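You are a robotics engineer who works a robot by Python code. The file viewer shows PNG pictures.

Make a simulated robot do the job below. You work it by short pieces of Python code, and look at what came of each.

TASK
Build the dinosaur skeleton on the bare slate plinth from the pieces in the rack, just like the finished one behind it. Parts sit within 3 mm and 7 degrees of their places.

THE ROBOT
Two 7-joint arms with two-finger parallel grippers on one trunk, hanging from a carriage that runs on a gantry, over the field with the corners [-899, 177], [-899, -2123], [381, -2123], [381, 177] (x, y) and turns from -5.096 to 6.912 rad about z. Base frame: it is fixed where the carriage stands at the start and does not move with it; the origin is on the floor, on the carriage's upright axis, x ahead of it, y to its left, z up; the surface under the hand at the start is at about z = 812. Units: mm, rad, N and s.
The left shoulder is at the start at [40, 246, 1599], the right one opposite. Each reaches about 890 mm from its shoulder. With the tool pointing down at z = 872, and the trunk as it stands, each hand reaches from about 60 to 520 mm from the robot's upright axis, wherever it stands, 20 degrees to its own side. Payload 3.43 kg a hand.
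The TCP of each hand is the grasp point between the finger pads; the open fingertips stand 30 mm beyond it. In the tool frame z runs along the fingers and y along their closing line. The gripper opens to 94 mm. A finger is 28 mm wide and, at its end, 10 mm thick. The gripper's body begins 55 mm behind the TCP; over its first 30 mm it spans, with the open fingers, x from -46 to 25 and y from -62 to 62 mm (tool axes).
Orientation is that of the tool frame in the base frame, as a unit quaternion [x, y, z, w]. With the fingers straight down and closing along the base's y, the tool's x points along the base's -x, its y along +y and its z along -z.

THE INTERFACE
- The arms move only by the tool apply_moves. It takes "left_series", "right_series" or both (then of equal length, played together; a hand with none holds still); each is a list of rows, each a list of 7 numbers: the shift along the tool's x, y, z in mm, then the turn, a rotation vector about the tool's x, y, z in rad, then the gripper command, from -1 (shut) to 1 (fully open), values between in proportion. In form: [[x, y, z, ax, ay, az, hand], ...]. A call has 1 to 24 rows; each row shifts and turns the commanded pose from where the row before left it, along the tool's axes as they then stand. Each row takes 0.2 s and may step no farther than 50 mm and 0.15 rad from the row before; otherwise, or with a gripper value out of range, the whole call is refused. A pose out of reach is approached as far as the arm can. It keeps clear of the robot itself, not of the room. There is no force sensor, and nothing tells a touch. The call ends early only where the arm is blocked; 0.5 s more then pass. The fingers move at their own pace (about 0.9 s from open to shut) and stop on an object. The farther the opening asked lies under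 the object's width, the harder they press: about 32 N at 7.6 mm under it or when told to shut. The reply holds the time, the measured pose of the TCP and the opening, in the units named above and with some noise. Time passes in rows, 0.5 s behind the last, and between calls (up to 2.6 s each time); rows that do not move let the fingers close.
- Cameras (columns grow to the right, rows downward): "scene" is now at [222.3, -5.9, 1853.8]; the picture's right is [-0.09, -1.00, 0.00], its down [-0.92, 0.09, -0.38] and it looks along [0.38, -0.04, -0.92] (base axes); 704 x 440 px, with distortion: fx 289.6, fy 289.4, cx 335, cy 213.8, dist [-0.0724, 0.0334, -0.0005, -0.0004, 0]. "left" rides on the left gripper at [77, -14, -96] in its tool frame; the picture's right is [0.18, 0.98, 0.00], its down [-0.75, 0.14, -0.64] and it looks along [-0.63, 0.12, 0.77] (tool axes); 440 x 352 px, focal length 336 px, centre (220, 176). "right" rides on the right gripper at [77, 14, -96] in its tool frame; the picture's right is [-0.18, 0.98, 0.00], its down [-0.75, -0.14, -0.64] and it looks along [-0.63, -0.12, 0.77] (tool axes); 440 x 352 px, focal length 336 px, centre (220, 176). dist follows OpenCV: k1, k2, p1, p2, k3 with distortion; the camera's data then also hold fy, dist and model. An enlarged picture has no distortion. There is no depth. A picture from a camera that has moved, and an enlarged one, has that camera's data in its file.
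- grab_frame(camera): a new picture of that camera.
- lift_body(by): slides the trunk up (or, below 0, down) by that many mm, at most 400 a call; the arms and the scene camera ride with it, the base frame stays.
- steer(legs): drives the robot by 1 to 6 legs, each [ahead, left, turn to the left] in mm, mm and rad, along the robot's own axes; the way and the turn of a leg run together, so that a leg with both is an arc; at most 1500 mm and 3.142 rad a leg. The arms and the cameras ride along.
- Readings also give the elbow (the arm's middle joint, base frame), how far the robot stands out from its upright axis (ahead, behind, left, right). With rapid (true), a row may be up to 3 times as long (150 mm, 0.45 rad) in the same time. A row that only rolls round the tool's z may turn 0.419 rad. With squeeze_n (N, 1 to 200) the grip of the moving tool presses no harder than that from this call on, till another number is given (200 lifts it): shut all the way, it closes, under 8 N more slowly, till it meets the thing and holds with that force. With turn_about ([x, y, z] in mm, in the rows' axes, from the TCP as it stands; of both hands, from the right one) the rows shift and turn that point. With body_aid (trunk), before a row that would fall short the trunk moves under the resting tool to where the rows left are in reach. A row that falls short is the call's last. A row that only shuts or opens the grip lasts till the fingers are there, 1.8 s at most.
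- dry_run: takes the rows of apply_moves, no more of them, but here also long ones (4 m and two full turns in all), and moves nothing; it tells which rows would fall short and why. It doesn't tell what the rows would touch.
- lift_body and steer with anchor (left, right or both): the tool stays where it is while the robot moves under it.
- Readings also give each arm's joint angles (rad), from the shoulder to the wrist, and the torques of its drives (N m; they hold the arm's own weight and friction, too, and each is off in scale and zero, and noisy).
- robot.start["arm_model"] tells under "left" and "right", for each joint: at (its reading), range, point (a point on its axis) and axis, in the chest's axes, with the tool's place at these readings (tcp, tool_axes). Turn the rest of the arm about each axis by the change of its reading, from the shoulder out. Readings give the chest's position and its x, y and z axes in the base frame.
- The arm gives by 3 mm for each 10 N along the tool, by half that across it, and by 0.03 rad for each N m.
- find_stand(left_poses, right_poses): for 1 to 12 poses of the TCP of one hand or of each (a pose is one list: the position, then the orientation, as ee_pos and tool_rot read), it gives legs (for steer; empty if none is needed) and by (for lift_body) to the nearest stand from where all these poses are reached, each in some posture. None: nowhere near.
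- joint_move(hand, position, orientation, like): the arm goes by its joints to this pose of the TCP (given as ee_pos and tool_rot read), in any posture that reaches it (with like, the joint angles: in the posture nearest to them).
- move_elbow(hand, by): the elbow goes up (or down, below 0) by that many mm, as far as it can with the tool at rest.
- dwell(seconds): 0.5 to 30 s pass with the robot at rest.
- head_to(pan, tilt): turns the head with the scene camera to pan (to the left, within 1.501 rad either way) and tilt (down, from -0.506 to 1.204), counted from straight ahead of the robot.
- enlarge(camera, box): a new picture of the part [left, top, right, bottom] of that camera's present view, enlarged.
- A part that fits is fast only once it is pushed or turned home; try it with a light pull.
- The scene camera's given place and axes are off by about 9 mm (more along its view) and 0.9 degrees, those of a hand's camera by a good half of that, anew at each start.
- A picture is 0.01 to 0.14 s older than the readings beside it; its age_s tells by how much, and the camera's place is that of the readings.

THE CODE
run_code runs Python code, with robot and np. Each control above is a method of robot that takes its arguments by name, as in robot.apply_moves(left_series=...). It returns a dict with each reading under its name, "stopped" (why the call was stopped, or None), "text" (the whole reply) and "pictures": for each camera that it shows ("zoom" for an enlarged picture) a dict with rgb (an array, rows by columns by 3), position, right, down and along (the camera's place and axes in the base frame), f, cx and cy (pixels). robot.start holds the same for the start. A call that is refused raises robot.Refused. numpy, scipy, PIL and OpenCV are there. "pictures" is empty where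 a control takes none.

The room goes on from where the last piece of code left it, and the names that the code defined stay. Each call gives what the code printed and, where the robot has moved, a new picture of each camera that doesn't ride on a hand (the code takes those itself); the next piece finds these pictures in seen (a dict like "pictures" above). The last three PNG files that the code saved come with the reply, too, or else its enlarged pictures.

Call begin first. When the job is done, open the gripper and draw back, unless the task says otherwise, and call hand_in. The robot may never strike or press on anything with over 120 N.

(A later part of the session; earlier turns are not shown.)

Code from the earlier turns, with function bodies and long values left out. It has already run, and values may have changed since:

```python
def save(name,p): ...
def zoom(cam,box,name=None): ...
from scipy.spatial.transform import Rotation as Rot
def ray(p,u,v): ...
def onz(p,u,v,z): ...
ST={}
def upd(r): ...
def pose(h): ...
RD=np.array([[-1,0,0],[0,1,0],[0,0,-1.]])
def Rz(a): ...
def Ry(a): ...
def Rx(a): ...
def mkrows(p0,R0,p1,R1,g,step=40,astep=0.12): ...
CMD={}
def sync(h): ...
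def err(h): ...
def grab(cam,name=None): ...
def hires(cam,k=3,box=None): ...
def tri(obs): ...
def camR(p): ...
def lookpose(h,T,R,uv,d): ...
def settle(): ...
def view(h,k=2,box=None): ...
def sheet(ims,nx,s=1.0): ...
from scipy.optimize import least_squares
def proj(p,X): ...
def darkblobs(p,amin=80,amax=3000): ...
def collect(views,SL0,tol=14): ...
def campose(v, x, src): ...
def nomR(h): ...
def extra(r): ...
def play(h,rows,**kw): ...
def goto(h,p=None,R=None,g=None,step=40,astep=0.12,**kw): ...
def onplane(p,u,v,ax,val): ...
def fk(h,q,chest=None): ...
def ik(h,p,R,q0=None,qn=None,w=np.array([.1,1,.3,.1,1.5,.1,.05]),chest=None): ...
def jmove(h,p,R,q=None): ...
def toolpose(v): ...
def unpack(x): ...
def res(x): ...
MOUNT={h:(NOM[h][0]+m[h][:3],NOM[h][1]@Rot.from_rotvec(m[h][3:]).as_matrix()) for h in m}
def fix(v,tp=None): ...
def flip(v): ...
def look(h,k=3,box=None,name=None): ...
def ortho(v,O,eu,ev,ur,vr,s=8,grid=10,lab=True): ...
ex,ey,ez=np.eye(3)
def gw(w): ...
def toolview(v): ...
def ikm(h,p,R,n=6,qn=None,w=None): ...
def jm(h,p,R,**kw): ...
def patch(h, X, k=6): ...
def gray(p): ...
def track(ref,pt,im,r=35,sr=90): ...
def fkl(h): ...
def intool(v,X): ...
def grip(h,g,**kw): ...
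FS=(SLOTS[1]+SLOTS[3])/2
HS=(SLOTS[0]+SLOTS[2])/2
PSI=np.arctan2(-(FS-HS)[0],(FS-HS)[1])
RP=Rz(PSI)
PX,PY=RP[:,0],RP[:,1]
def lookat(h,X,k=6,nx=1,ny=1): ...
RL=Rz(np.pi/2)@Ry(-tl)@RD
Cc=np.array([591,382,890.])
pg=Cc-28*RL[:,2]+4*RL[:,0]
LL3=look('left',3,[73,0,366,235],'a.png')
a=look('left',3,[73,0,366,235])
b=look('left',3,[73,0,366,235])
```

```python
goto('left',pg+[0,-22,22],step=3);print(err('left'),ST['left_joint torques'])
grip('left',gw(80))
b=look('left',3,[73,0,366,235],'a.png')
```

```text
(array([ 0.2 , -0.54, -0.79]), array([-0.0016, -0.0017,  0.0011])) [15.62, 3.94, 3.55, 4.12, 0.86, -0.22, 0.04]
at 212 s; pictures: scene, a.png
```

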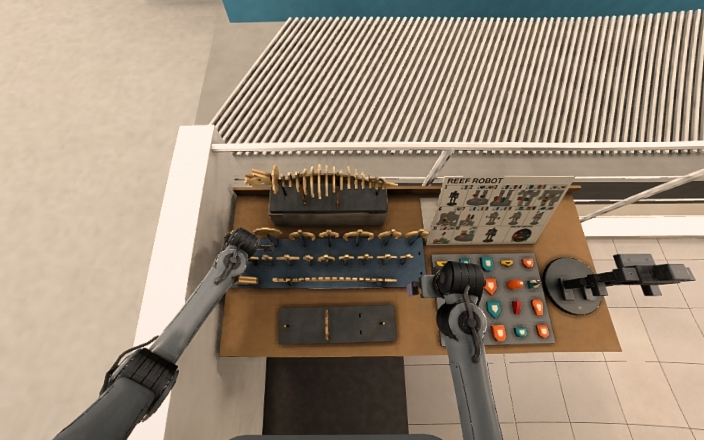

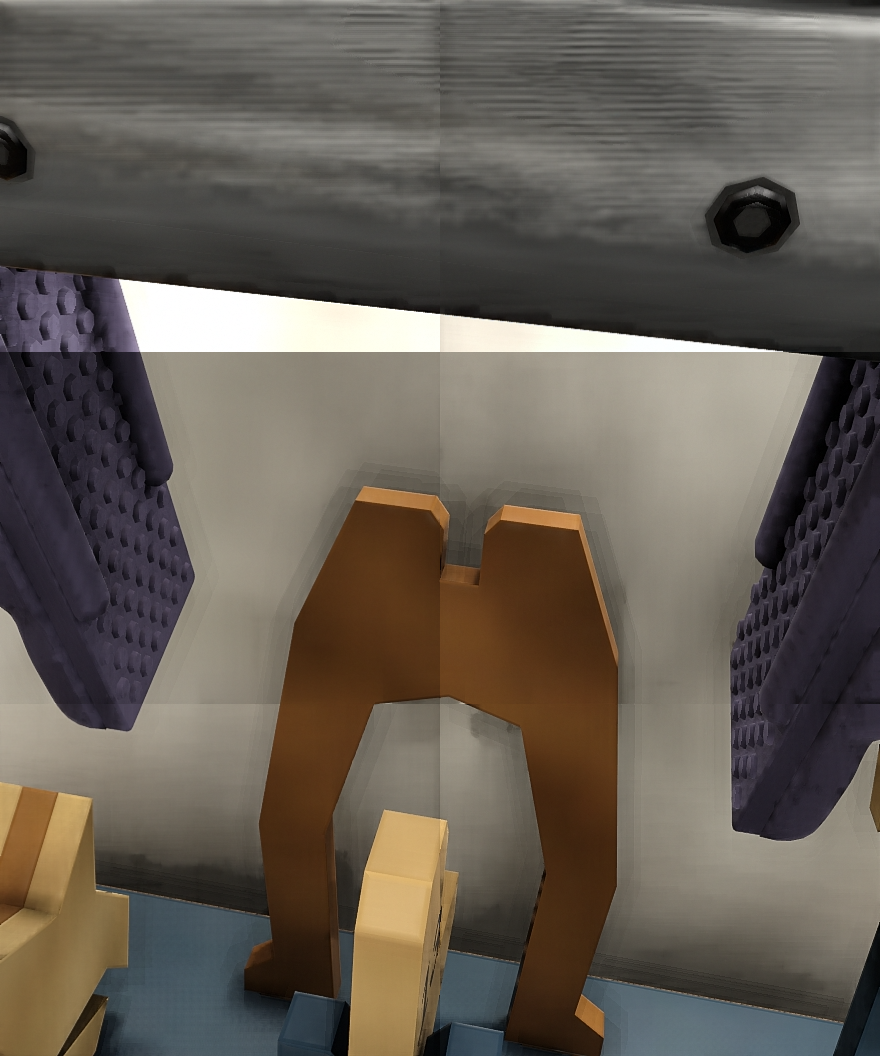

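```python
def pnp(v,model,uv,p0,R0):
    model=np.array(model,float);uv=np.array(uv,float)
    def f(x): return (proj(v,x[:3]+model@(Rot.from_rotvec(x[3:]).as_matrix()@R0).T)-uv).ravel()
    s=least_squares(f,np.r_[p0,0,0,0],x_scale=[1,1,1,.01,.01,.01]);return s.x[:3],s.x[3:],np.sqrt(np.mean(s.fun**2))
LM=[(-17.65,0,114),(17.65,0,114),(-27.3,0,90),(27.3,0,90),(-33.6,0,45),(33.6,0,45),(0,0,80),(-12.8,0,76),(12.8,0,76)]
print(pnp(LL3,LM,[(319,423),(595,457),(249,579),(640,628),(213,823),(639,895),(438,666),(348,676),(523,703)],[591,379,812],np.eye(3)))
print(pnp(b,LM,[(355,501),(579,530),(294,623),(617,667),(259,824),(617,885),(448,696),(374,704),(521,729)],[591,379,812],np.eye(3)))
print(onz(b,245,989,812),onz(b,506,1040,812),onz(LL3,202,1015,812))
```

```text
(array([590.7064, 379.1418, 811.031 ]), array([-0.0161, -0.0028,  0.009 ]), np.float64(1.2980615314597663))
(array([590.9354, 379.46  , 811.8649]), array([-0.0056, -0.0027,  0.0075]), np.float64(0.9681113944979621))
[554.0744 379.5515 812.    ] [608.8478 379.5503 812.    ] [553.8854 379.0278 812.    ]
at 212 s; pictures: none, as the robot has not moved
```

```python
tl=np.radians(17);RL=Rz(np.pi/2)@Ry(-tl)@RD
Cc=np.array([590.8,382.2,857.]);pg=Cc-19*RL[:,2]+3*RL[:,0];print(pg)
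goto('left',pg+[0,-18,75],RL,g=gw(78),step=10,astep=0.05);print(err('left'))
goto('left',pg+[0,-6,30],step=8);print(err('left'),ST['left_joint angles'])
goto('left',pg+[0,-2,12],step=5);settle();print(err('left'),ST['left_joint angles'],ST['left_joint torques'])
b=look('left',3,[73,0,366,235],'a.png')
zoom('scene',[205,225,290,290],'b.png')
```

```text
[590.8    373.776  874.2927]
(array([-1.5 ,  0.12, -1.19]), array([ 0.0015, -0.0004,  0.0028]))
(array([0.2 , 0.72, 0.41]), array([ 0.0015, -0.0004,  0.0028])) [0.094, 0.281, -0.316, 1.079, -0.031, -1.171, 1.89]
(array([ 0.4 , -0.78, -1.79]), array([ 0.0015, -0.0032,  0.0024])) [0.134, 0.264, -0.33, 0.97, -0.021, -1.103, 1.881] [14.44, 5.4, 2.95, 4.53, 0.59, -0.13, 0.01]
at 217 s; pictures: scene, a.png, b.png
```

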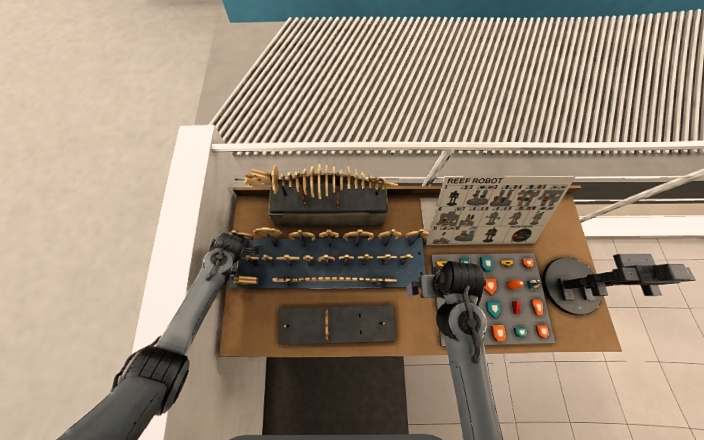

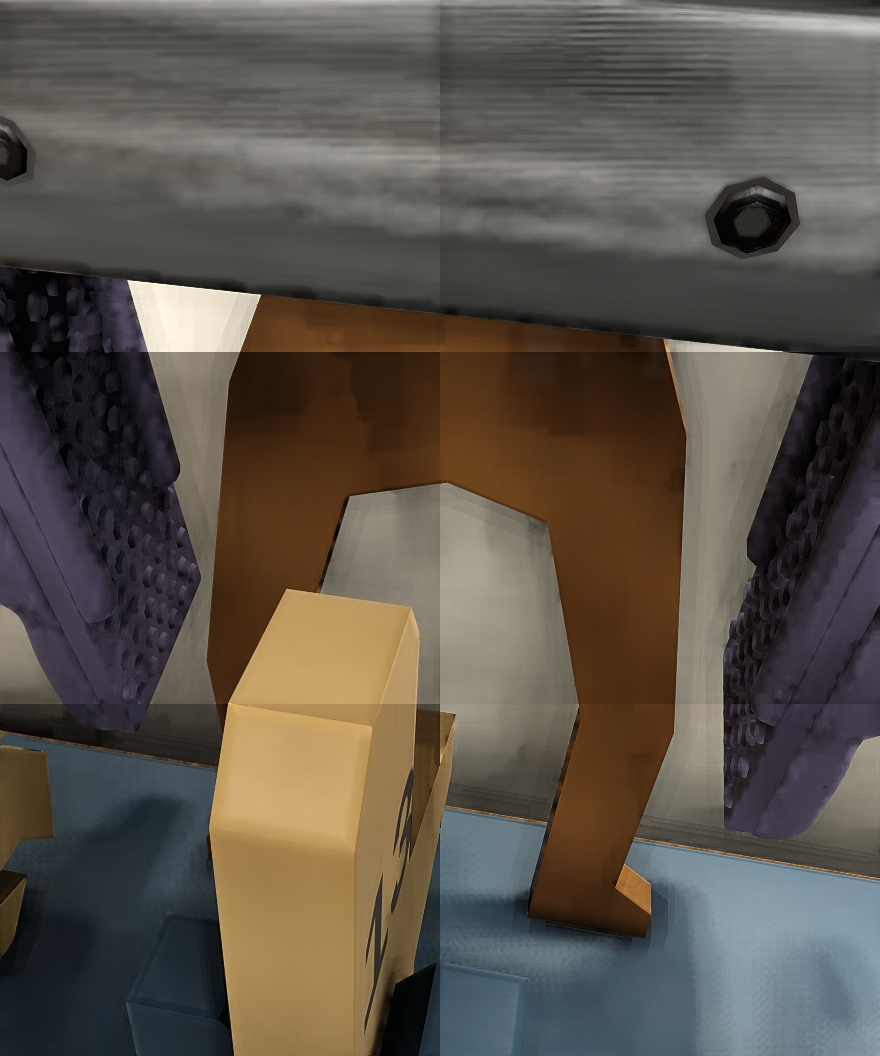

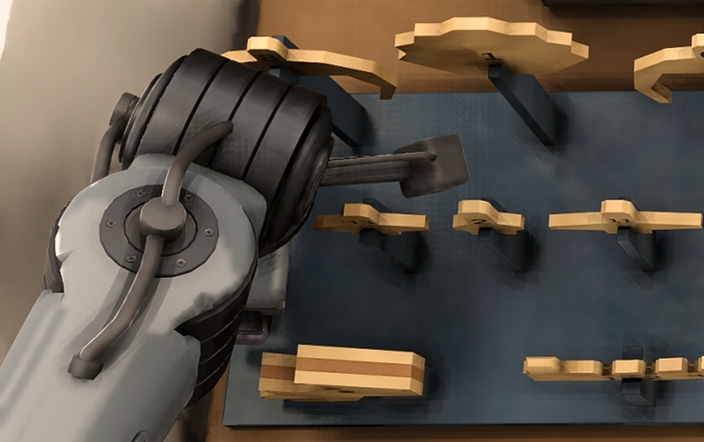

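```python
goto('left',pg+[0,0,1],step=3);settle();print(err('left'),ST['left_joint torques'])
a0=look('left',3,[73,0,366,235])
print(grip('left',-1,squeeze_n=20));settle();print(ST['left_width'],err('left'))
a=look('left',3,[73,0,366,235])
goto('left',pg+[0,0,6],step=1.5);print(err('left'),ST['left_width'])
b=look('left',3,[73,0,366,235])
save('a.png',sheet([a0['rgb'][300:],a['rgb'][300:],b['rgb'][300:]],3,0.6))
```

```text
(array([ 1.7 , -0.48,  0.01]), array([ 0.0015, -0.0032,  0.0024])) [15.05, 5.32, 2.56, 4.27, 0.56, -0.1, 0.0]
66.4
66.4 (array([ 1.4 , -0.18,  0.51]), array([ 0.0015, -0.0004,  0.0028]))
(array([ 0.3 ,  0.42, -1.39]), array([-0.0015,  0.0054,  0.0022])) 66.4
at 222 s; pictures: scene, a.png
```

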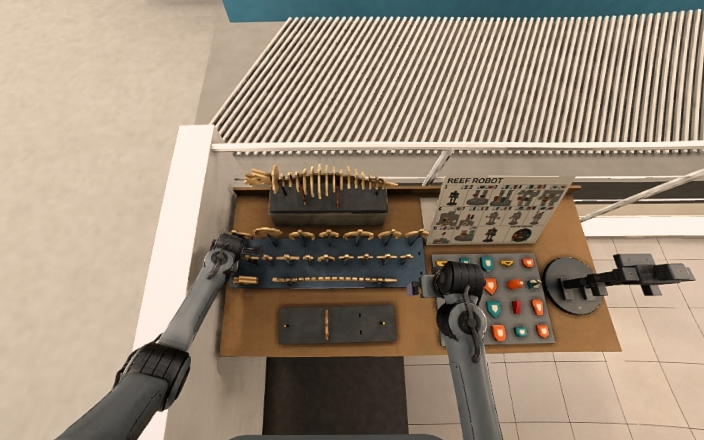

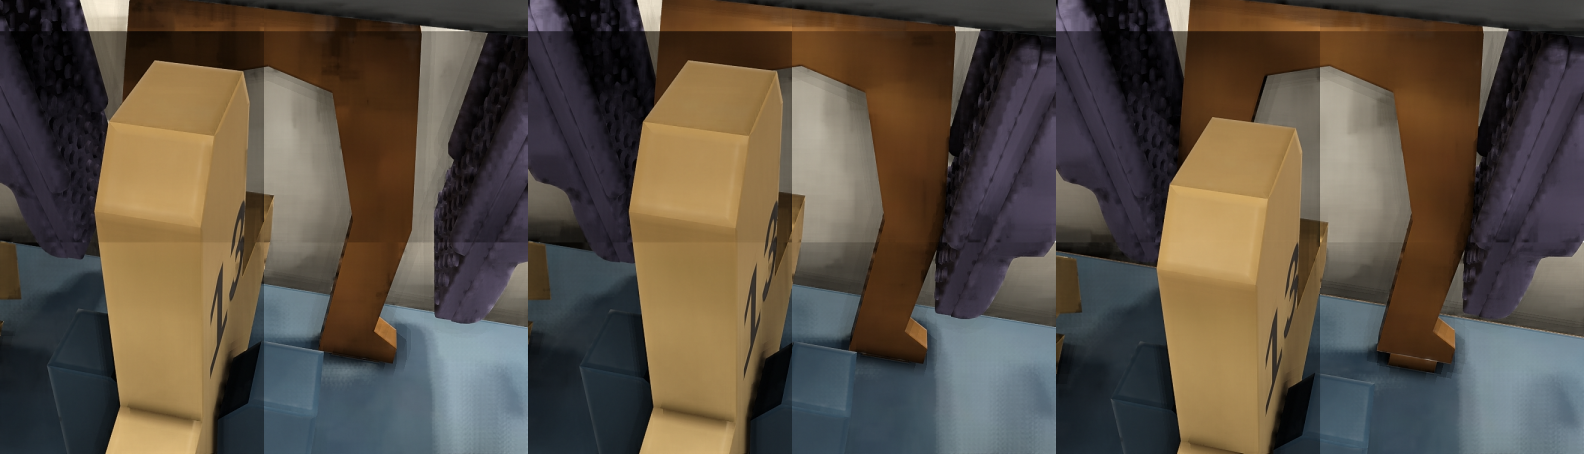

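```python
goto('left',pg+[0,0,18],step=2);print(err('left'),ST['left_width'])
goto('left',pg+[0,-6,60],step=8);goto('left',pg+[0,-12,160],step=15);print(err('left'),ST['left_width'],ST['left_joint angles'])
b=look('left',3,[73,0,366,235]);LH0=b
save('a.png',b['rgb'][280:])
```

```text
(array([ 1.  ,  0.42, -1.99]), array([-0.0001,  0.0012,  0.0016])) 66.4
(array([ 0.6 ,  0.12, -0.69]), array([-0.0015, -0.0002,  0.0014])) 66.4 [-0.047, 0.305, -0.166, 1.599, -0.093, -1.552, 1.845]
at 228 s; pictures: scene, a.png
```

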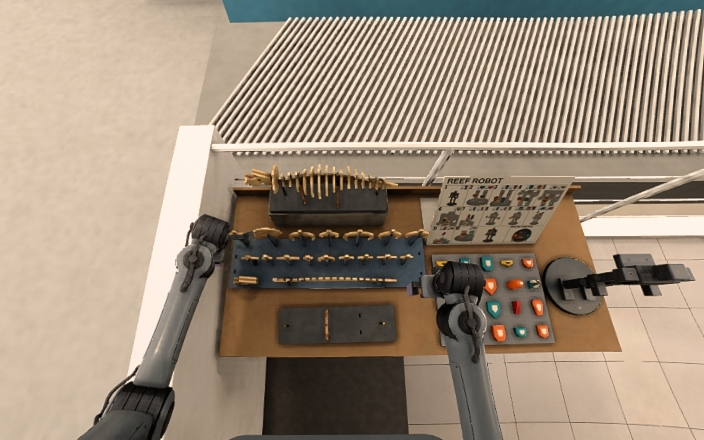

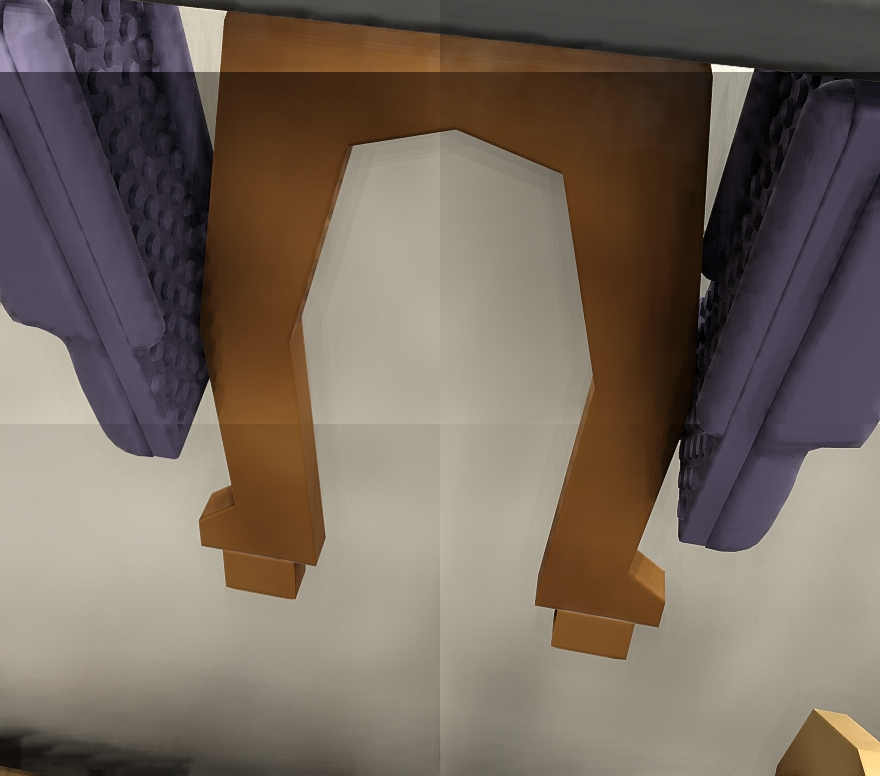

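```python
LM2=[(0,0,80),(-12.8,0,76),(12.8,0,76),(-17.9,0,0),(17.9,0,0),(-36.9,0,0),(36.9,0,0)]
uv=np.array([(456,129),(352,145),(562,173),(316,565),(535,604),(201,545),(658,627)])+[0,280]
p_,rv,e=pnp(LH0,LM2,uv,[591,367,970],np.eye(3));print(p_,rv,e,LH0['tool'][0]-p_)
goto('left',[560,260,1050],step=20)
def drive(x,y):
    cx,cy,hd=ST['robot x, y, heading'];c=np.array(ST['chest position'][:2]);d=np.array([x,y])-c
    r=upd(robot.steer(legs=[[float(d[0]),float(d[1]),0]]));ex_=extra(r)
    if r['stopped'] or ex_: print('!!',r['stopped'],ex_)
    settle();sync('left');sync('right');print('chest',ST['chest position'],ST['chest axes'][0],'L',ST['left_ee_pos'],'R',ST['right_ee_pos']);return r
drive(80,-200);print(ST['left_width'])
```

```text
[590.8629 368.3348 970.5792] [-0.0184  0.006  -0.0009] 0.7568321189088871 [ 0.6139 -6.098  63.0618]
chest [79.5, -196.1, 1597.7] [1.0, 0.0062, 0.0] L [458.0, 47.4, 1048.8] R [368.5, -447.3, 1079.2]
66.4
at 232 s; pictures: scene
```

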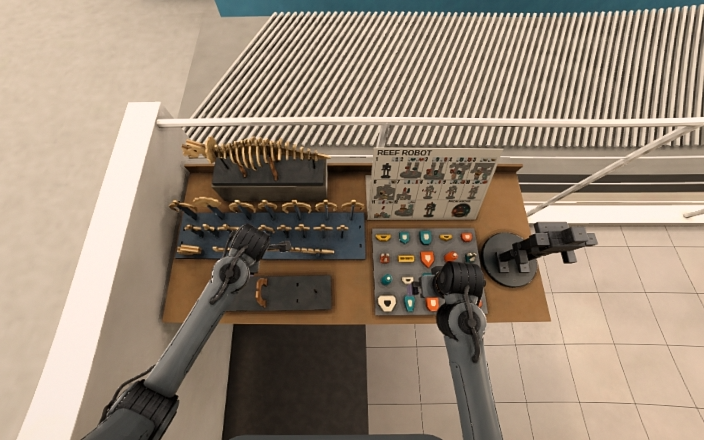

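```python
ph=HS+RP@np.array([0.6,-9.1,63.4]);RH=RP@RL
goto('left',[420,-20,1060],RH,step=25);goto('left',[ph[0],ph[1],1030],step=25);goto('left',ph+[0,0,40],step=20);print(err('left'),ST['left_joint angles'],ST['left_width'])
R=Rz(0.35)@Ry(-0.4)@RD
p_=lookpose('right',HS+[0,0,15],R,(220,110),330);print(p_,p_+R@MOUNT['right'][0])
q,e=ikm('right',p_,R);print(q.round(2),e,np.round(fk('right',q)[2][3:6]));print(np.round(fk('left',ST['left_joint angles'])[2][3:6]),CMD['left'][0]+RH@MOUNT['left'][0])
```

```text
(array([-2.39, -2.  , -0.28]), array([-0.0015, -0.0023, -0.0058])) [0.042, 0.216, -0.887, 1.342, 0.129, -1.429, 2.33] 66.4
[ 241.5573 -100.0664  982.6785] [ 132.8846 -118.2246 1043.8638]
[ 0.45  0.12 -1.97  1.55  0.12 -1.29  1.53] 0.00394455026445078 [[ 257. -453. 1286.]
 [ 187. -200. 1177.]
 [ 172. -125. 1158.]]
[[ 152.   99. 1263.]
 [ 328.  -82. 1133.]
 [ 385. -129. 1107.]] [ 401.8389 -170.6168  994.5692]
at 236 s; pictures: scene
```

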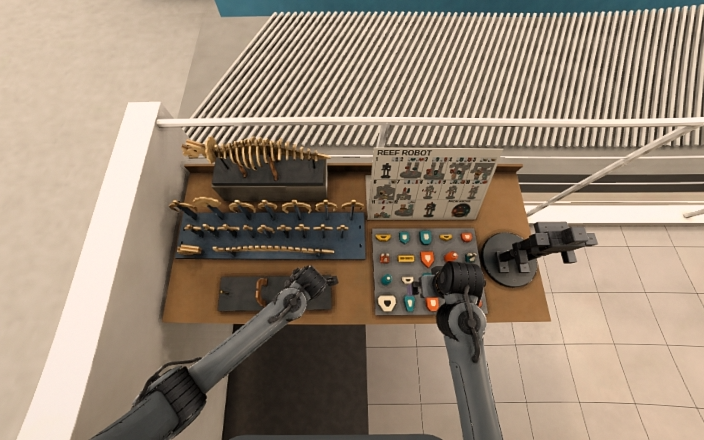

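```python
def fused(h):
    settle();return toolpose({**grab(h),'cam':h,'tcp':pose(h)})[:2]
def rebias(h,k=0.8):
    p,R=fused(h);p0,R0=CMD[h];rv=Rot.from_matrix(R@R0.T).as_rotvec()
    CMD[h]=(p0+k*(p-p0),Rot.from_rotvec(k*rv).as_matrix()@R0);return (p-p0).round(2),rv.round(4)
print(rebias('left'))
goto('left',ph+[0,0,30],RH,step=5);print(rebias('left',0.4))
jmove('right',[260,-260,1050],R,ikm('right',[260,-260,1050],R,qn=q)[0]);goto('right',p_,R);print(err('right'),ST['right_joint angles'])
goto('left',ph+[0,0,14],RH,step=4);print(err('left'))
v=lookat('right',HS+[0,0,8],6,2,1);w=lookat('left',HS+[0,0,8],4,2,1)
save('a.png',v);save('b.png',w)
```

```text
(array([-1.62, -1.31,  0.51]), array([ 0.0003, -0.0019, -0.0059]))
(array([-0.41,  0.23,  0.86]), array([ 0.0002, -0.0011,  0.0022]))
(array([ 0.2, -0.7,  2. ]), array([ 0.0023,  0.004 , -0.0009])) [-0.766, 0.086, -0.649, 2.054, 0.653, -0.824, -0.476]
(array([ 0.74, -0.33,  2.02]), array([ 0.0008,  0.0038, -0.0032])) [-0.456, -0.113, -1.012, 1.466, 0.866, -0.681, -0.239]
(array([-1.09, -1.4 , -0.08]), array([ 0.0001, -0.0019,  0.0015]))
at 244 s; pictures: scene, a.png, b.png
```

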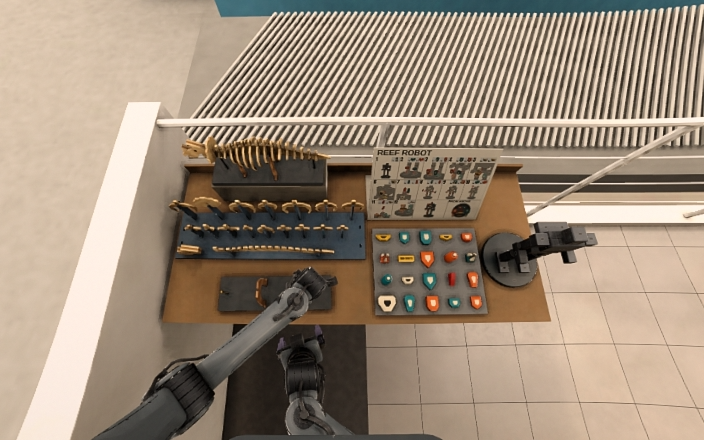

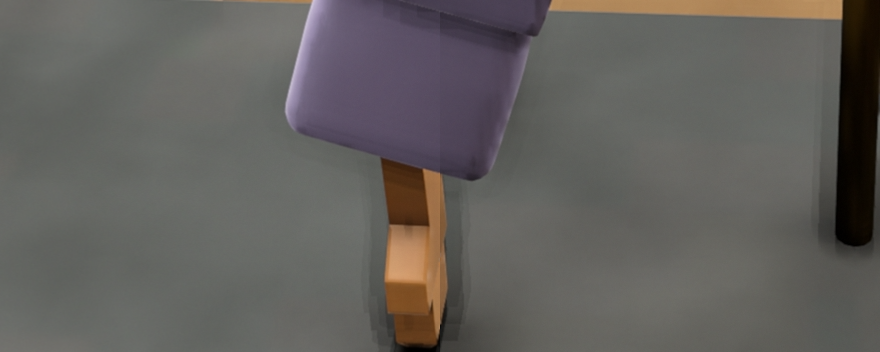

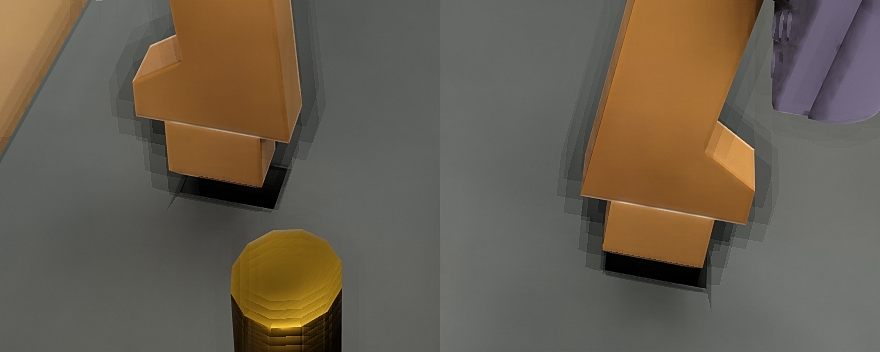

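```python
def hindcheck():
    v=lookat('right',HS-30*PX+[0,0,6],6,1,1);w=lookat('left',HS+[0,0,8],4,2,1)
    a=ortho(w,HS-3*PY,PX,ez,(-42,42),(22,-6),14,5)
    b=ortho(v,HS-33.4*PX,PY,ez,(12,-12),(22,-6),14,5)
    save('a.png',np.hstack([a,b]))
hindcheck()
```

```text
at 245 s; pictures: scene, a.png
```

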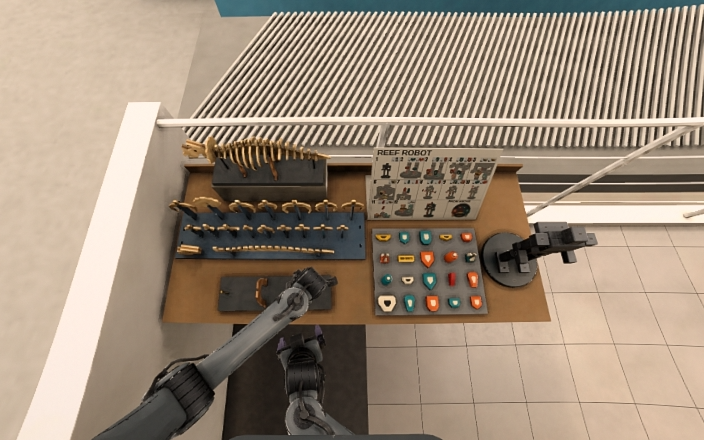

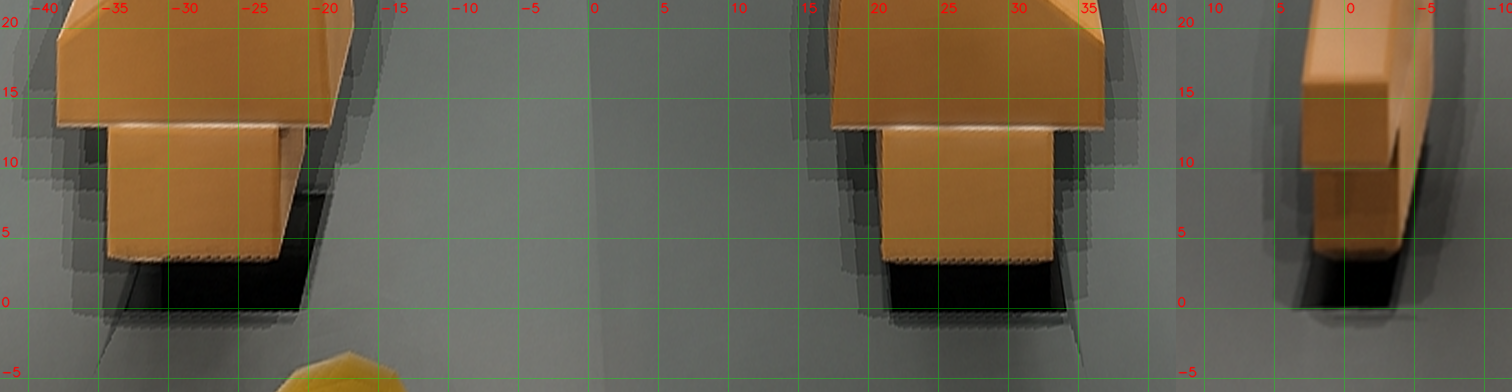

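```python
ph2=ph+1.0*PX+0.8*PY
goto('left',ph2+[0,0,12.5]);print(err('left'));hindcheck()
```

```text
(array([-1.17,  0.47, -1.48]), array([ 0.0015, -0.0005,  0.0017]))
at 247 s; pictures: scene, a.png
```

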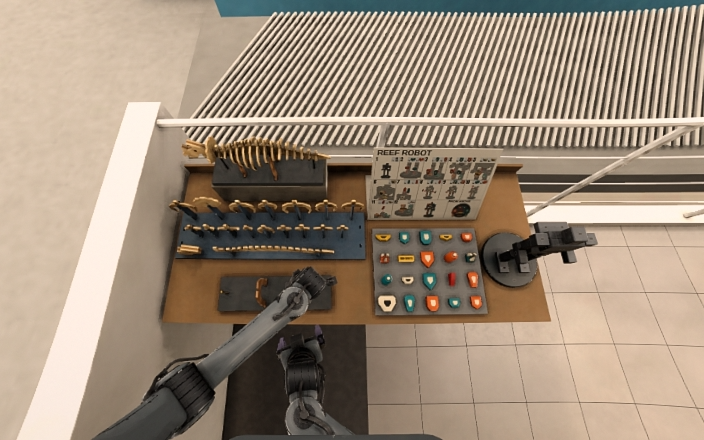

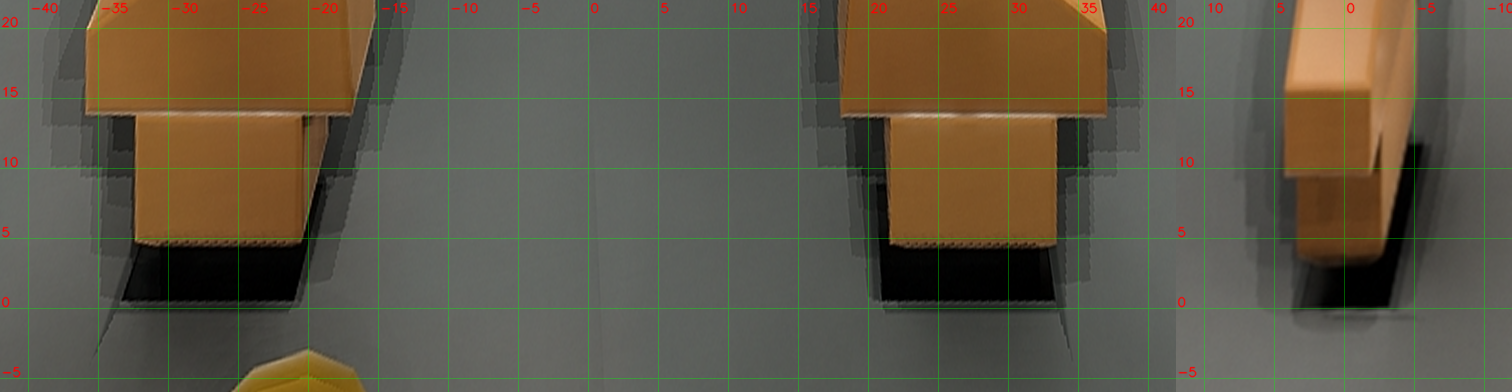

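```python
ph2=ph+0.6*PX+0.6*PY
for dz in (9,6,3,0,-2):
    goto('left',ph2+[0,0,dz],step=1.5);e=err('left');print(dz,e,ST['left_width'])
    if e[0][2]>3.5: break
hindcheck()
```

```text
9 (array([0.13, 0.28, 0.32]), array([ 0.0015, -0.0005,  0.0017])) 66.4
6 (array([-0.37, -0.32, -1.18]), array([ 0.0013, -0.0012,  0.0058])) 66.4
3 (array([ 0.33,  0.88, -0.78]), array([-0.0015, -0.0036,  0.0026])) 66.4
0 (array([-1.77,  0.38, -1.08]), array([ 0.0029, -0.0019,  0.0014])) 66.4
-2 (array([-1.77,  0.18,  0.82]), array([ 0.0043, -0.0037,  0.004 ])) 66.4
at 252 s; pictures: scene, a.png
```

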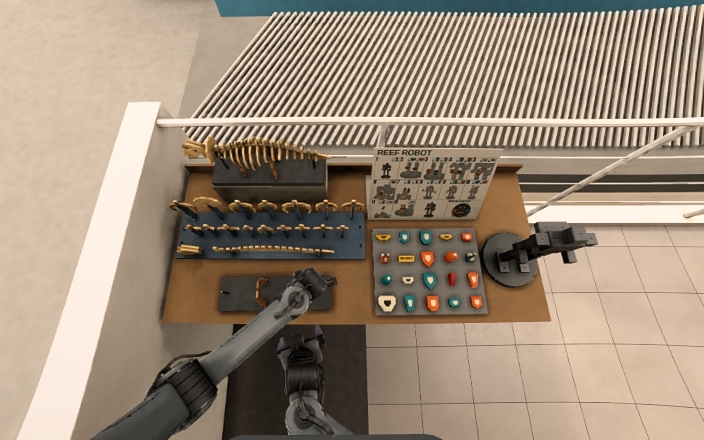

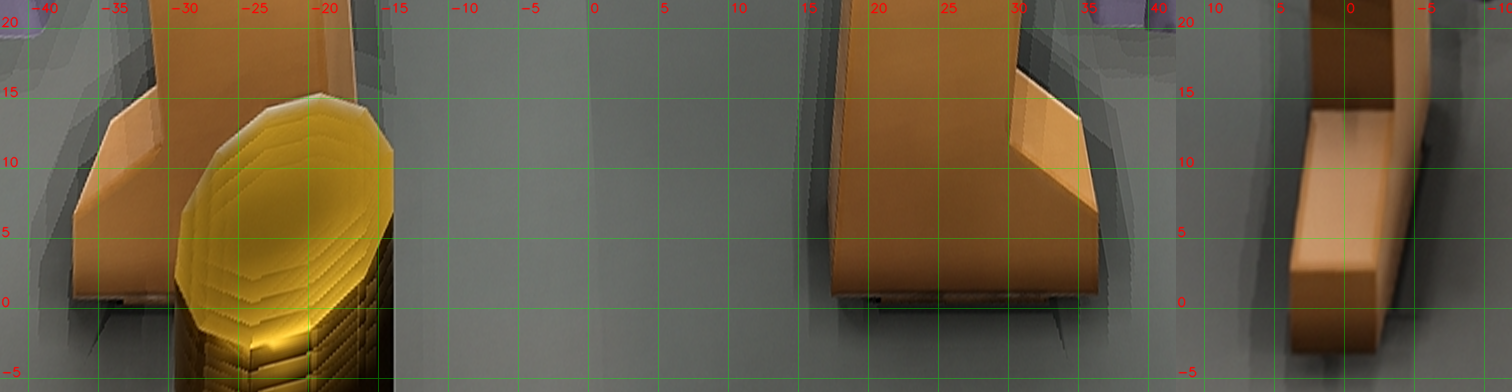

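```python
goto('left',ph2+[0,0,-3.5],step=1.5);print(err('left'))
goto('left',ph2+[0,0,-1.5],step=1.5)
grip('left',gw(84),squeeze_n=200)
goto('left',ph2+[0,-5,100],step=12);print(err('left'))
w=lookat('left',HS+[0,0,60],4,2,2)
v=lookat('right',HS+[0,40,55],3,2,2)
save('a.png',v)
```

```text
(array([-1.77, -0.02,  2.22]), array([ 0.0043, -0.0037,  0.004 ]))
(array([ 0.03,  0.78, -1.58]), array([ 0.0043, -0.0005,  0.0017]))
at 257 s; pictures: scene, a.png
```

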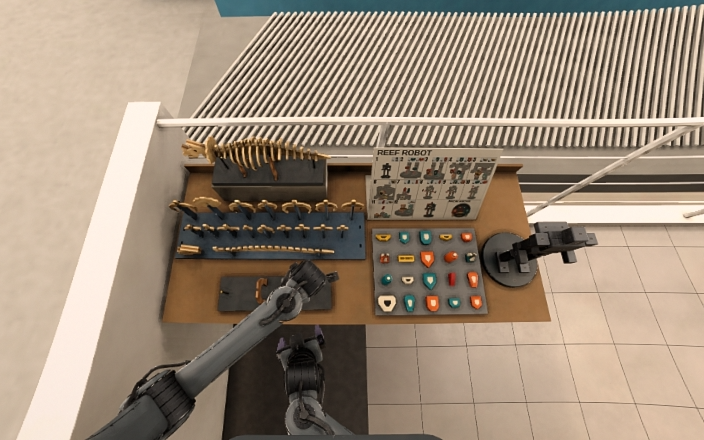

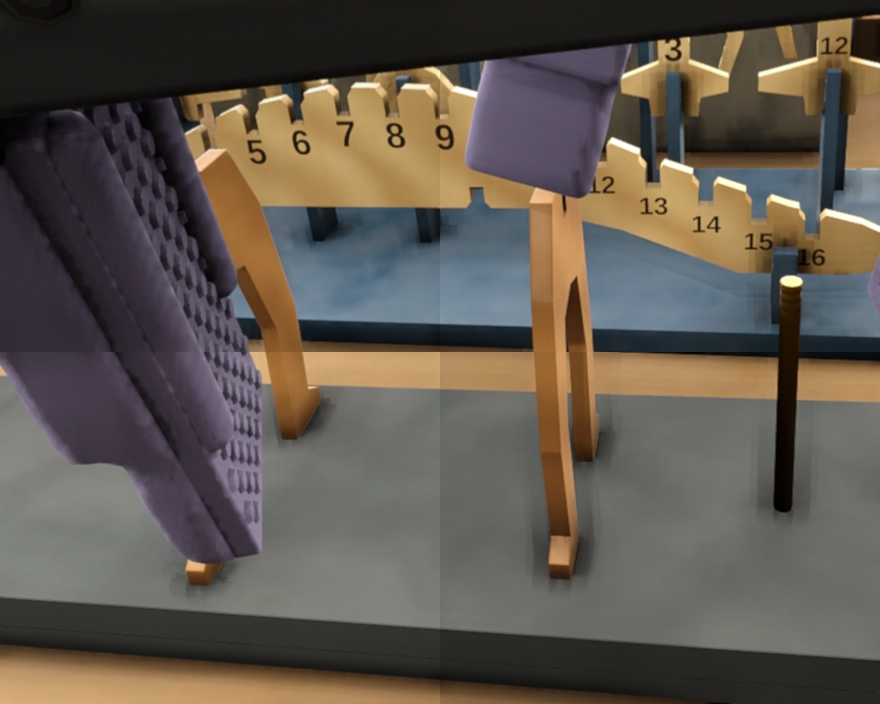

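```python
R90=Rz(np.pi/2)@RD
goto('left',[420,-40,1040]);goto('left',[525.8,44,1000],R90,g=gw(40));print(rebias('left',0.5))
goto('left',[525.8,44,975],R90);print(err('left'),ST['left_joint angles'])
SP1=look('left',4,[110,0,330,264],'a.png')
```

```text
(array([-1.14,  0.51, -1.1 ]), array([ 0.0034,  0.0025, -0.    ]))
(array([-0.7,  1.3, -1.1]), array([0.0042, 0.0042, 0.    ])) [0.087, 0.035, -0.03, 1.292, -0.173, -1.379, 1.761]
at 261 s; pictures: scene, a.png
```

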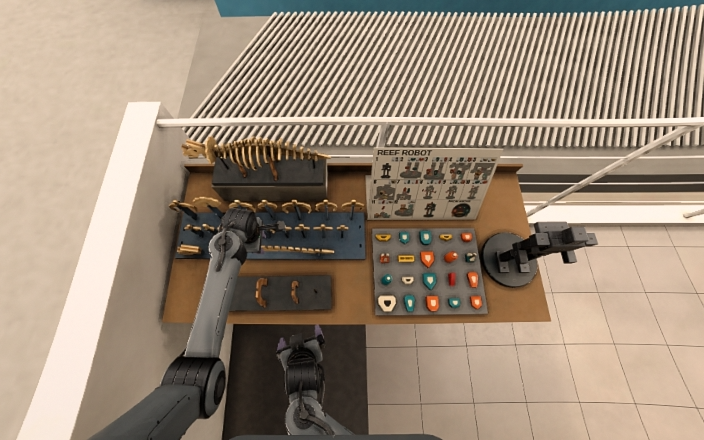

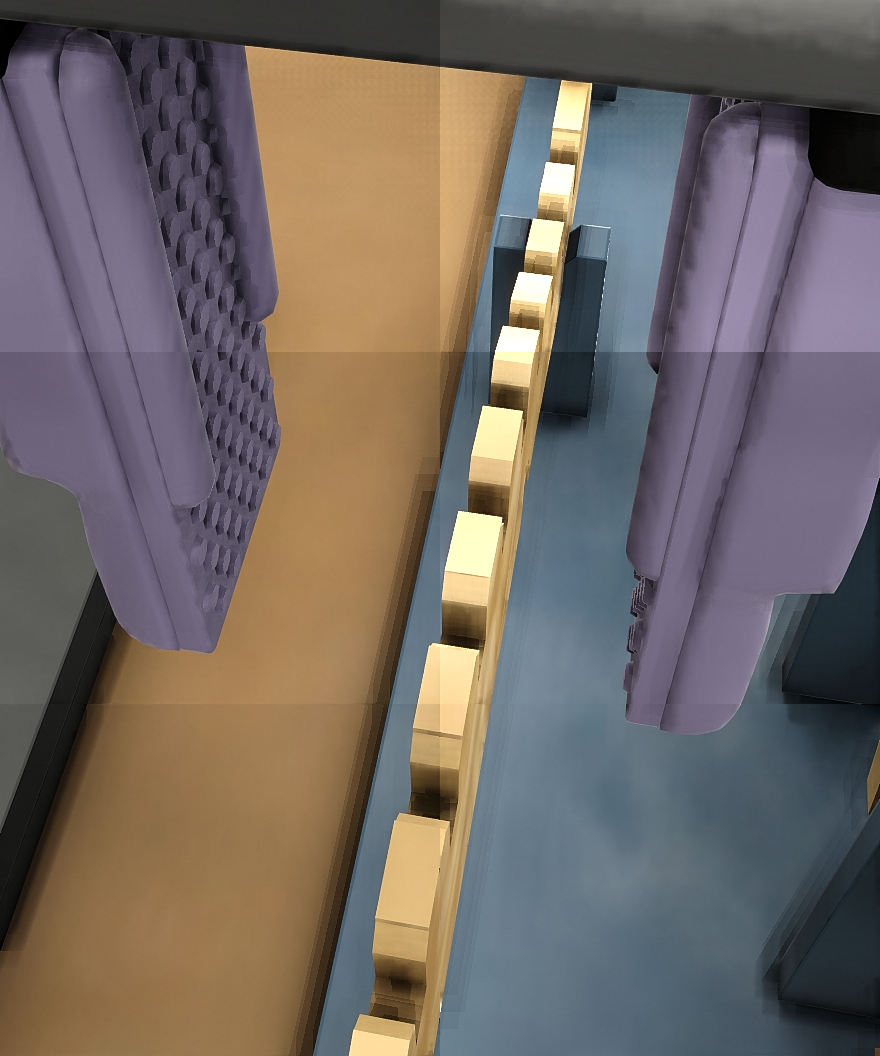

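```python
for a_,b_,z in[((376,922),(430,929),915.7),((412,731),(463,738),916.5),((430,644),(478,650),917),((457,511),(502,517),915),((517,272),(552,276),890.5),((531,219),(563,223),882),((545,162),(574,165),882)]:
    A,B=onz(SP1,*a_,z),onz(SP1,*b_,z);print(((A+B)/2).round(1),round(B[0]-A[0],1))
```

```text
[525.9  17.4 915.7] 6.0
[525.8  39.5 916.5] 6.2
[525.8  51.1 917. ] 6.1
[525.6  72.5 915. ] 6.2
[525.2 142.2 890.5] 6.5
[525.1 165.3 882. ] 6.4
[525.5 182.7 882. ] 6.0
at 261 s; pictures: none, as the robot has not moved
```

```python
Rs=Rz(np.pi/2+0.002)@RD
print(rebias('left',0.5))
goto('left',[525.8,44.3,919],Rs,g=gw(24),step=12);settle();print(err('left'))
print(grip('left',-1));tg=fused('left');print(tg[0],err('left'))
goto('left',[525.8,44.3,925],step=2);print(err('left'),ST['left_width'])
goto('left',[525.8,44.3,945],step=4);print(err('left'),ST['left_width'])
v=lookat('right',[523,0,890],3,2,1);save('a.png',v)
```

```text
(array([-0.35,  1.26, -1.01]), array([ 0.0044,  0.0027, -0.0001]))
(array([ 1. , -0.8, -0.8]), array([-0.0042,  0.0042, -0.002 ]))
6.2
[526.5606  44.0197 919.8707] (array([0.7, 0.3, 1.1]), array([-0.0042,  0.0042, -0.002 ]))
(array([ 1.2,  0.1, -1.1]), array([-0.0042,  0.0042, -0.002 ])) 6.2
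(array([-0.7, -0.1,  0.1]), array([-0.0042,  0.0042, -0.002 ])) 6.2
at 268 s; pictures: scene, a.png
```

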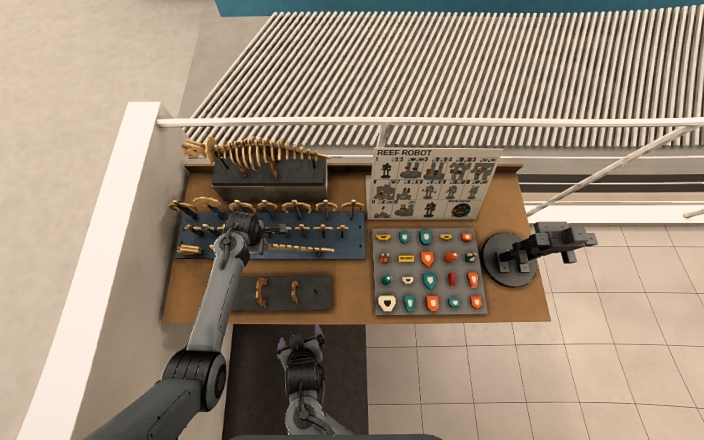

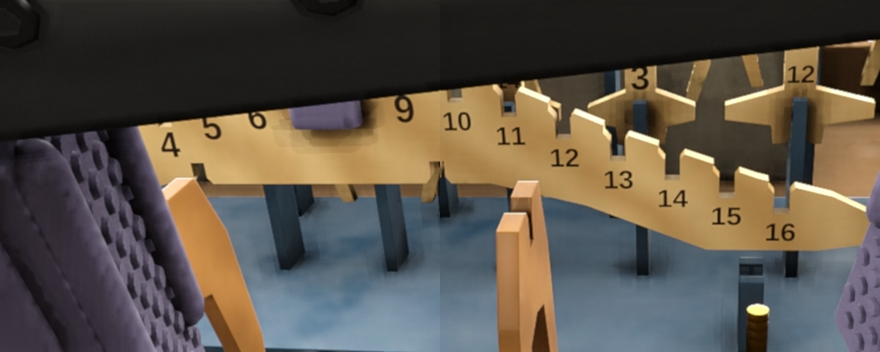

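```python
goto('left',[525.8,44.3,1040],step=15)
Ro=Rz(0.5)@Ry(-0.62)@RD
po=lookpose('right',[384.5,-8,935],Ro,(220,125),320);print(po,po+Ro@MOUNT['right'][0])
print(robot.dry_run(right_series=mkrows(*CMD['right'],po,Ro,1))['text'])
goto('right',po,Ro);print(ST['right_joint angles'])
Rsp=Rx(-0.003)@Rz(np.pi/2+PSI)@RD
ps=FS+RP@np.array([0,-66.3,102+47.6]);print(ps)
goto('left',[500,ps[1],1045],Rsp,step=20);goto('left',[ps[0],ps[1],1045],step=20);goto('left',ps+[0,0,40],step=10);print(rebias('left',0.4))
goto('left',ps+[0,0,27],Rsp,step=4);print(err('left'),ST['left_joint angles'])
v=lookat('right',[384.5,-8,940],4,2,1);save('a.png',v)
w=look('left',4,[110,0,330,264],'b.png')
```

```text
[ 224.9972  -76.7819 1028.4034] [ 110.8314 -116.1259 1064.4774]
every row is in reach
[-0.492, -0.01, -1.147, 1.59, 0.843, -0.515, -0.291]
[384.7628 -19.2227 971.1657]
(array([ 1.03, -0.22,  0.78]), array([ 0.0008,  0.0034, -0.0024]))
(array([ 1.24, -0.98, -0.37]), array([ 0.0001,  0.0028, -0.0013])) [-0.311, 0.084, -0.223, 1.761, -0.106, -1.44, 1.929]
at 279 s; pictures: scene, a.png, b.png
```

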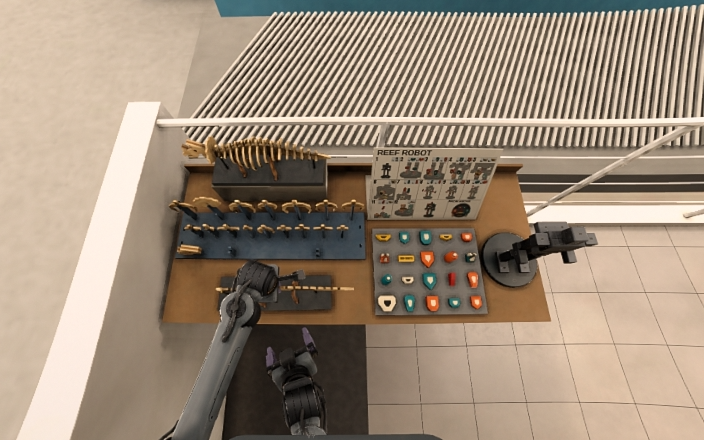

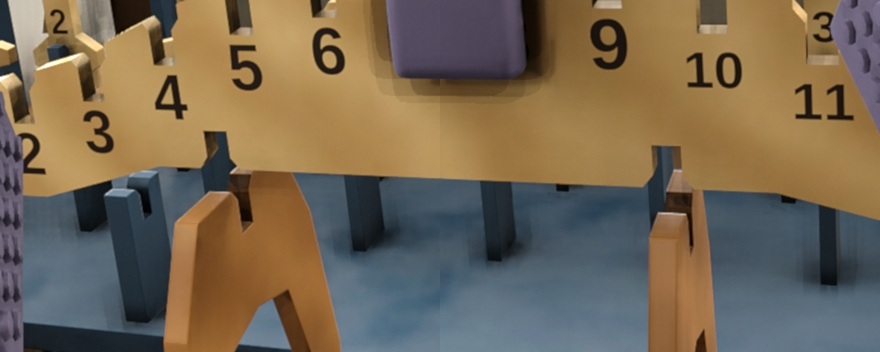

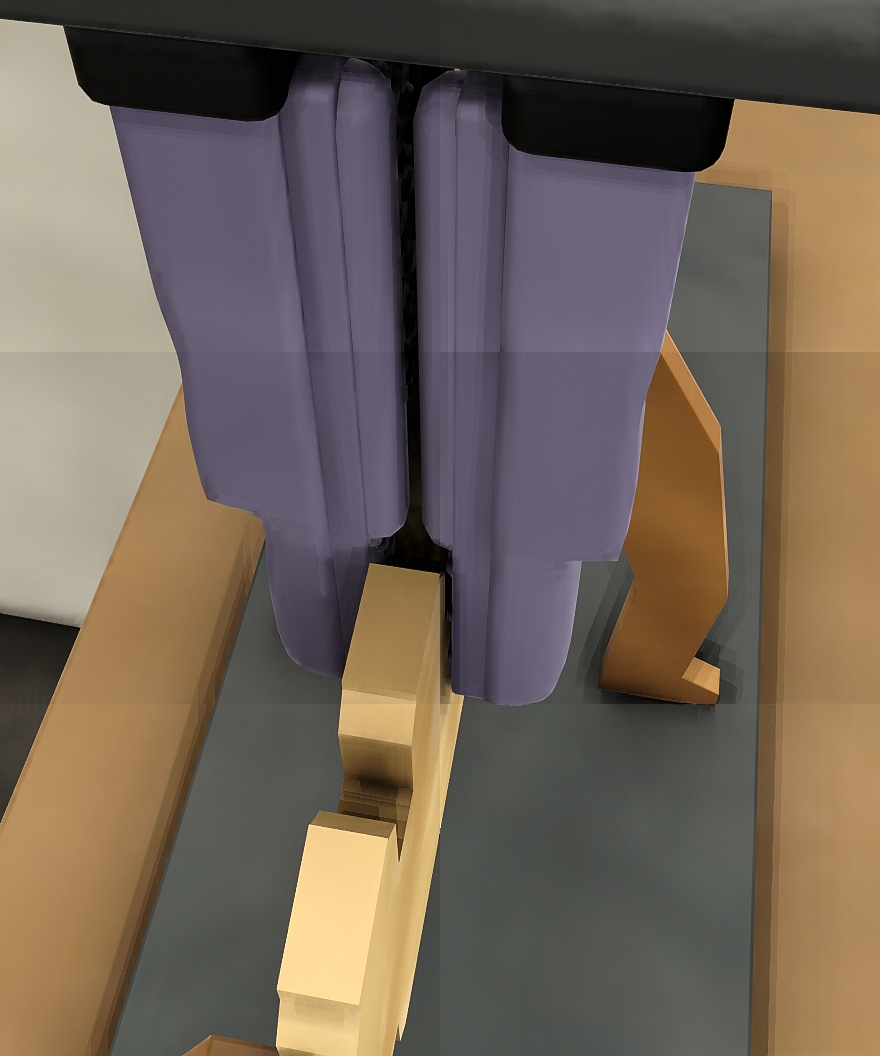

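```python
def spinecheck(name='a.png'):
    v=lookat('right',[384.5,-8,935],6,3,1)
    a=ortho(v,FS-3*PX,PY,ez,(25,-25),(138,92),14,5);b=ortho(v,FS-3*PX,PY,ez,(-85,-135),(138,92),14,5)
    save(name,np.hstack([a,b]))
spinecheck()
```

```text
at 279 s; pictures: scene, a.png
```

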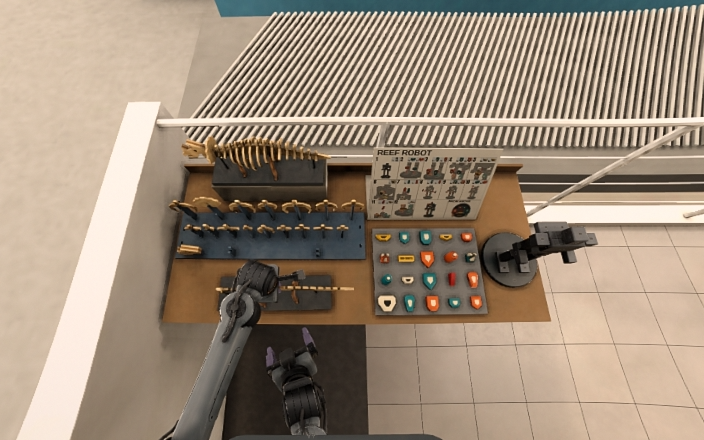

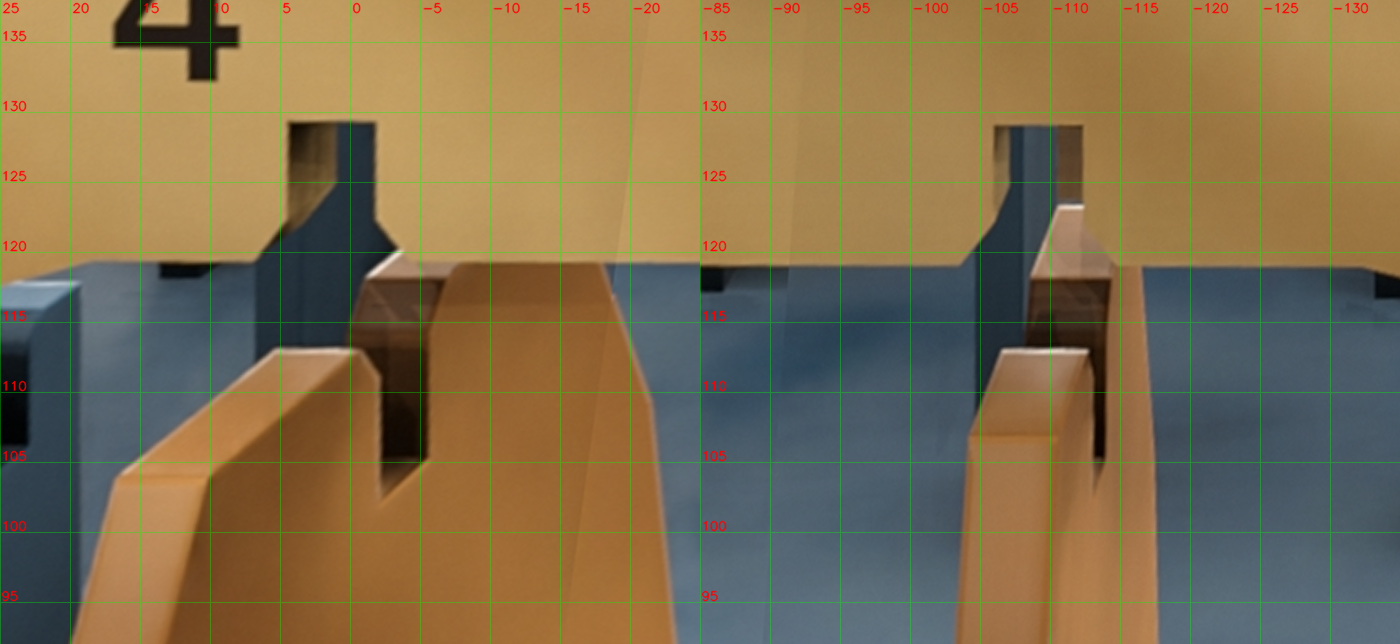

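```python
ps2=ps-0.7*PX-0.7*PY
for dz in (24,20,16,12,8,4,0,-2):
    goto('left',ps2+[0,0,dz],step=2);e=err('left');print(dz,e)
    if e[0][2]>3.5: break
spinecheck()
```

```text
24 (array([-0.08, -0.16, -0.07]), array([ 0.0001,  0.0028, -0.0028]))
20 (array([ 0.02,  1.04, -1.77]), array([-0.0013,  0.0042, -0.0014]))
16 (array([ 0.42, -0.26, -0.47]), array([ 0.0001,  0.0028, -0.0028]))
12 (array([ 0.02,  0.54, -0.17]), array([-0.0013,  0.0042, -0.0014]))
8 (array([ 0.32, -0.26, -0.17]), array([-0.0013,  0.0042, -0.0028]))
4 (array([0.02, 0.54, 0.33]), array([ 0.0001,  0.0028, -0.0013]))
0 (array([ 1.62, -1.86,  1.13]), array([-0.0084,  0.0055, -0.0042]))
-2 (array([ 1.42, -1.86,  3.03]), array([-0.0097,  0.0013, -0.0013]))
at 285 s; pictures: scene, a.png
```

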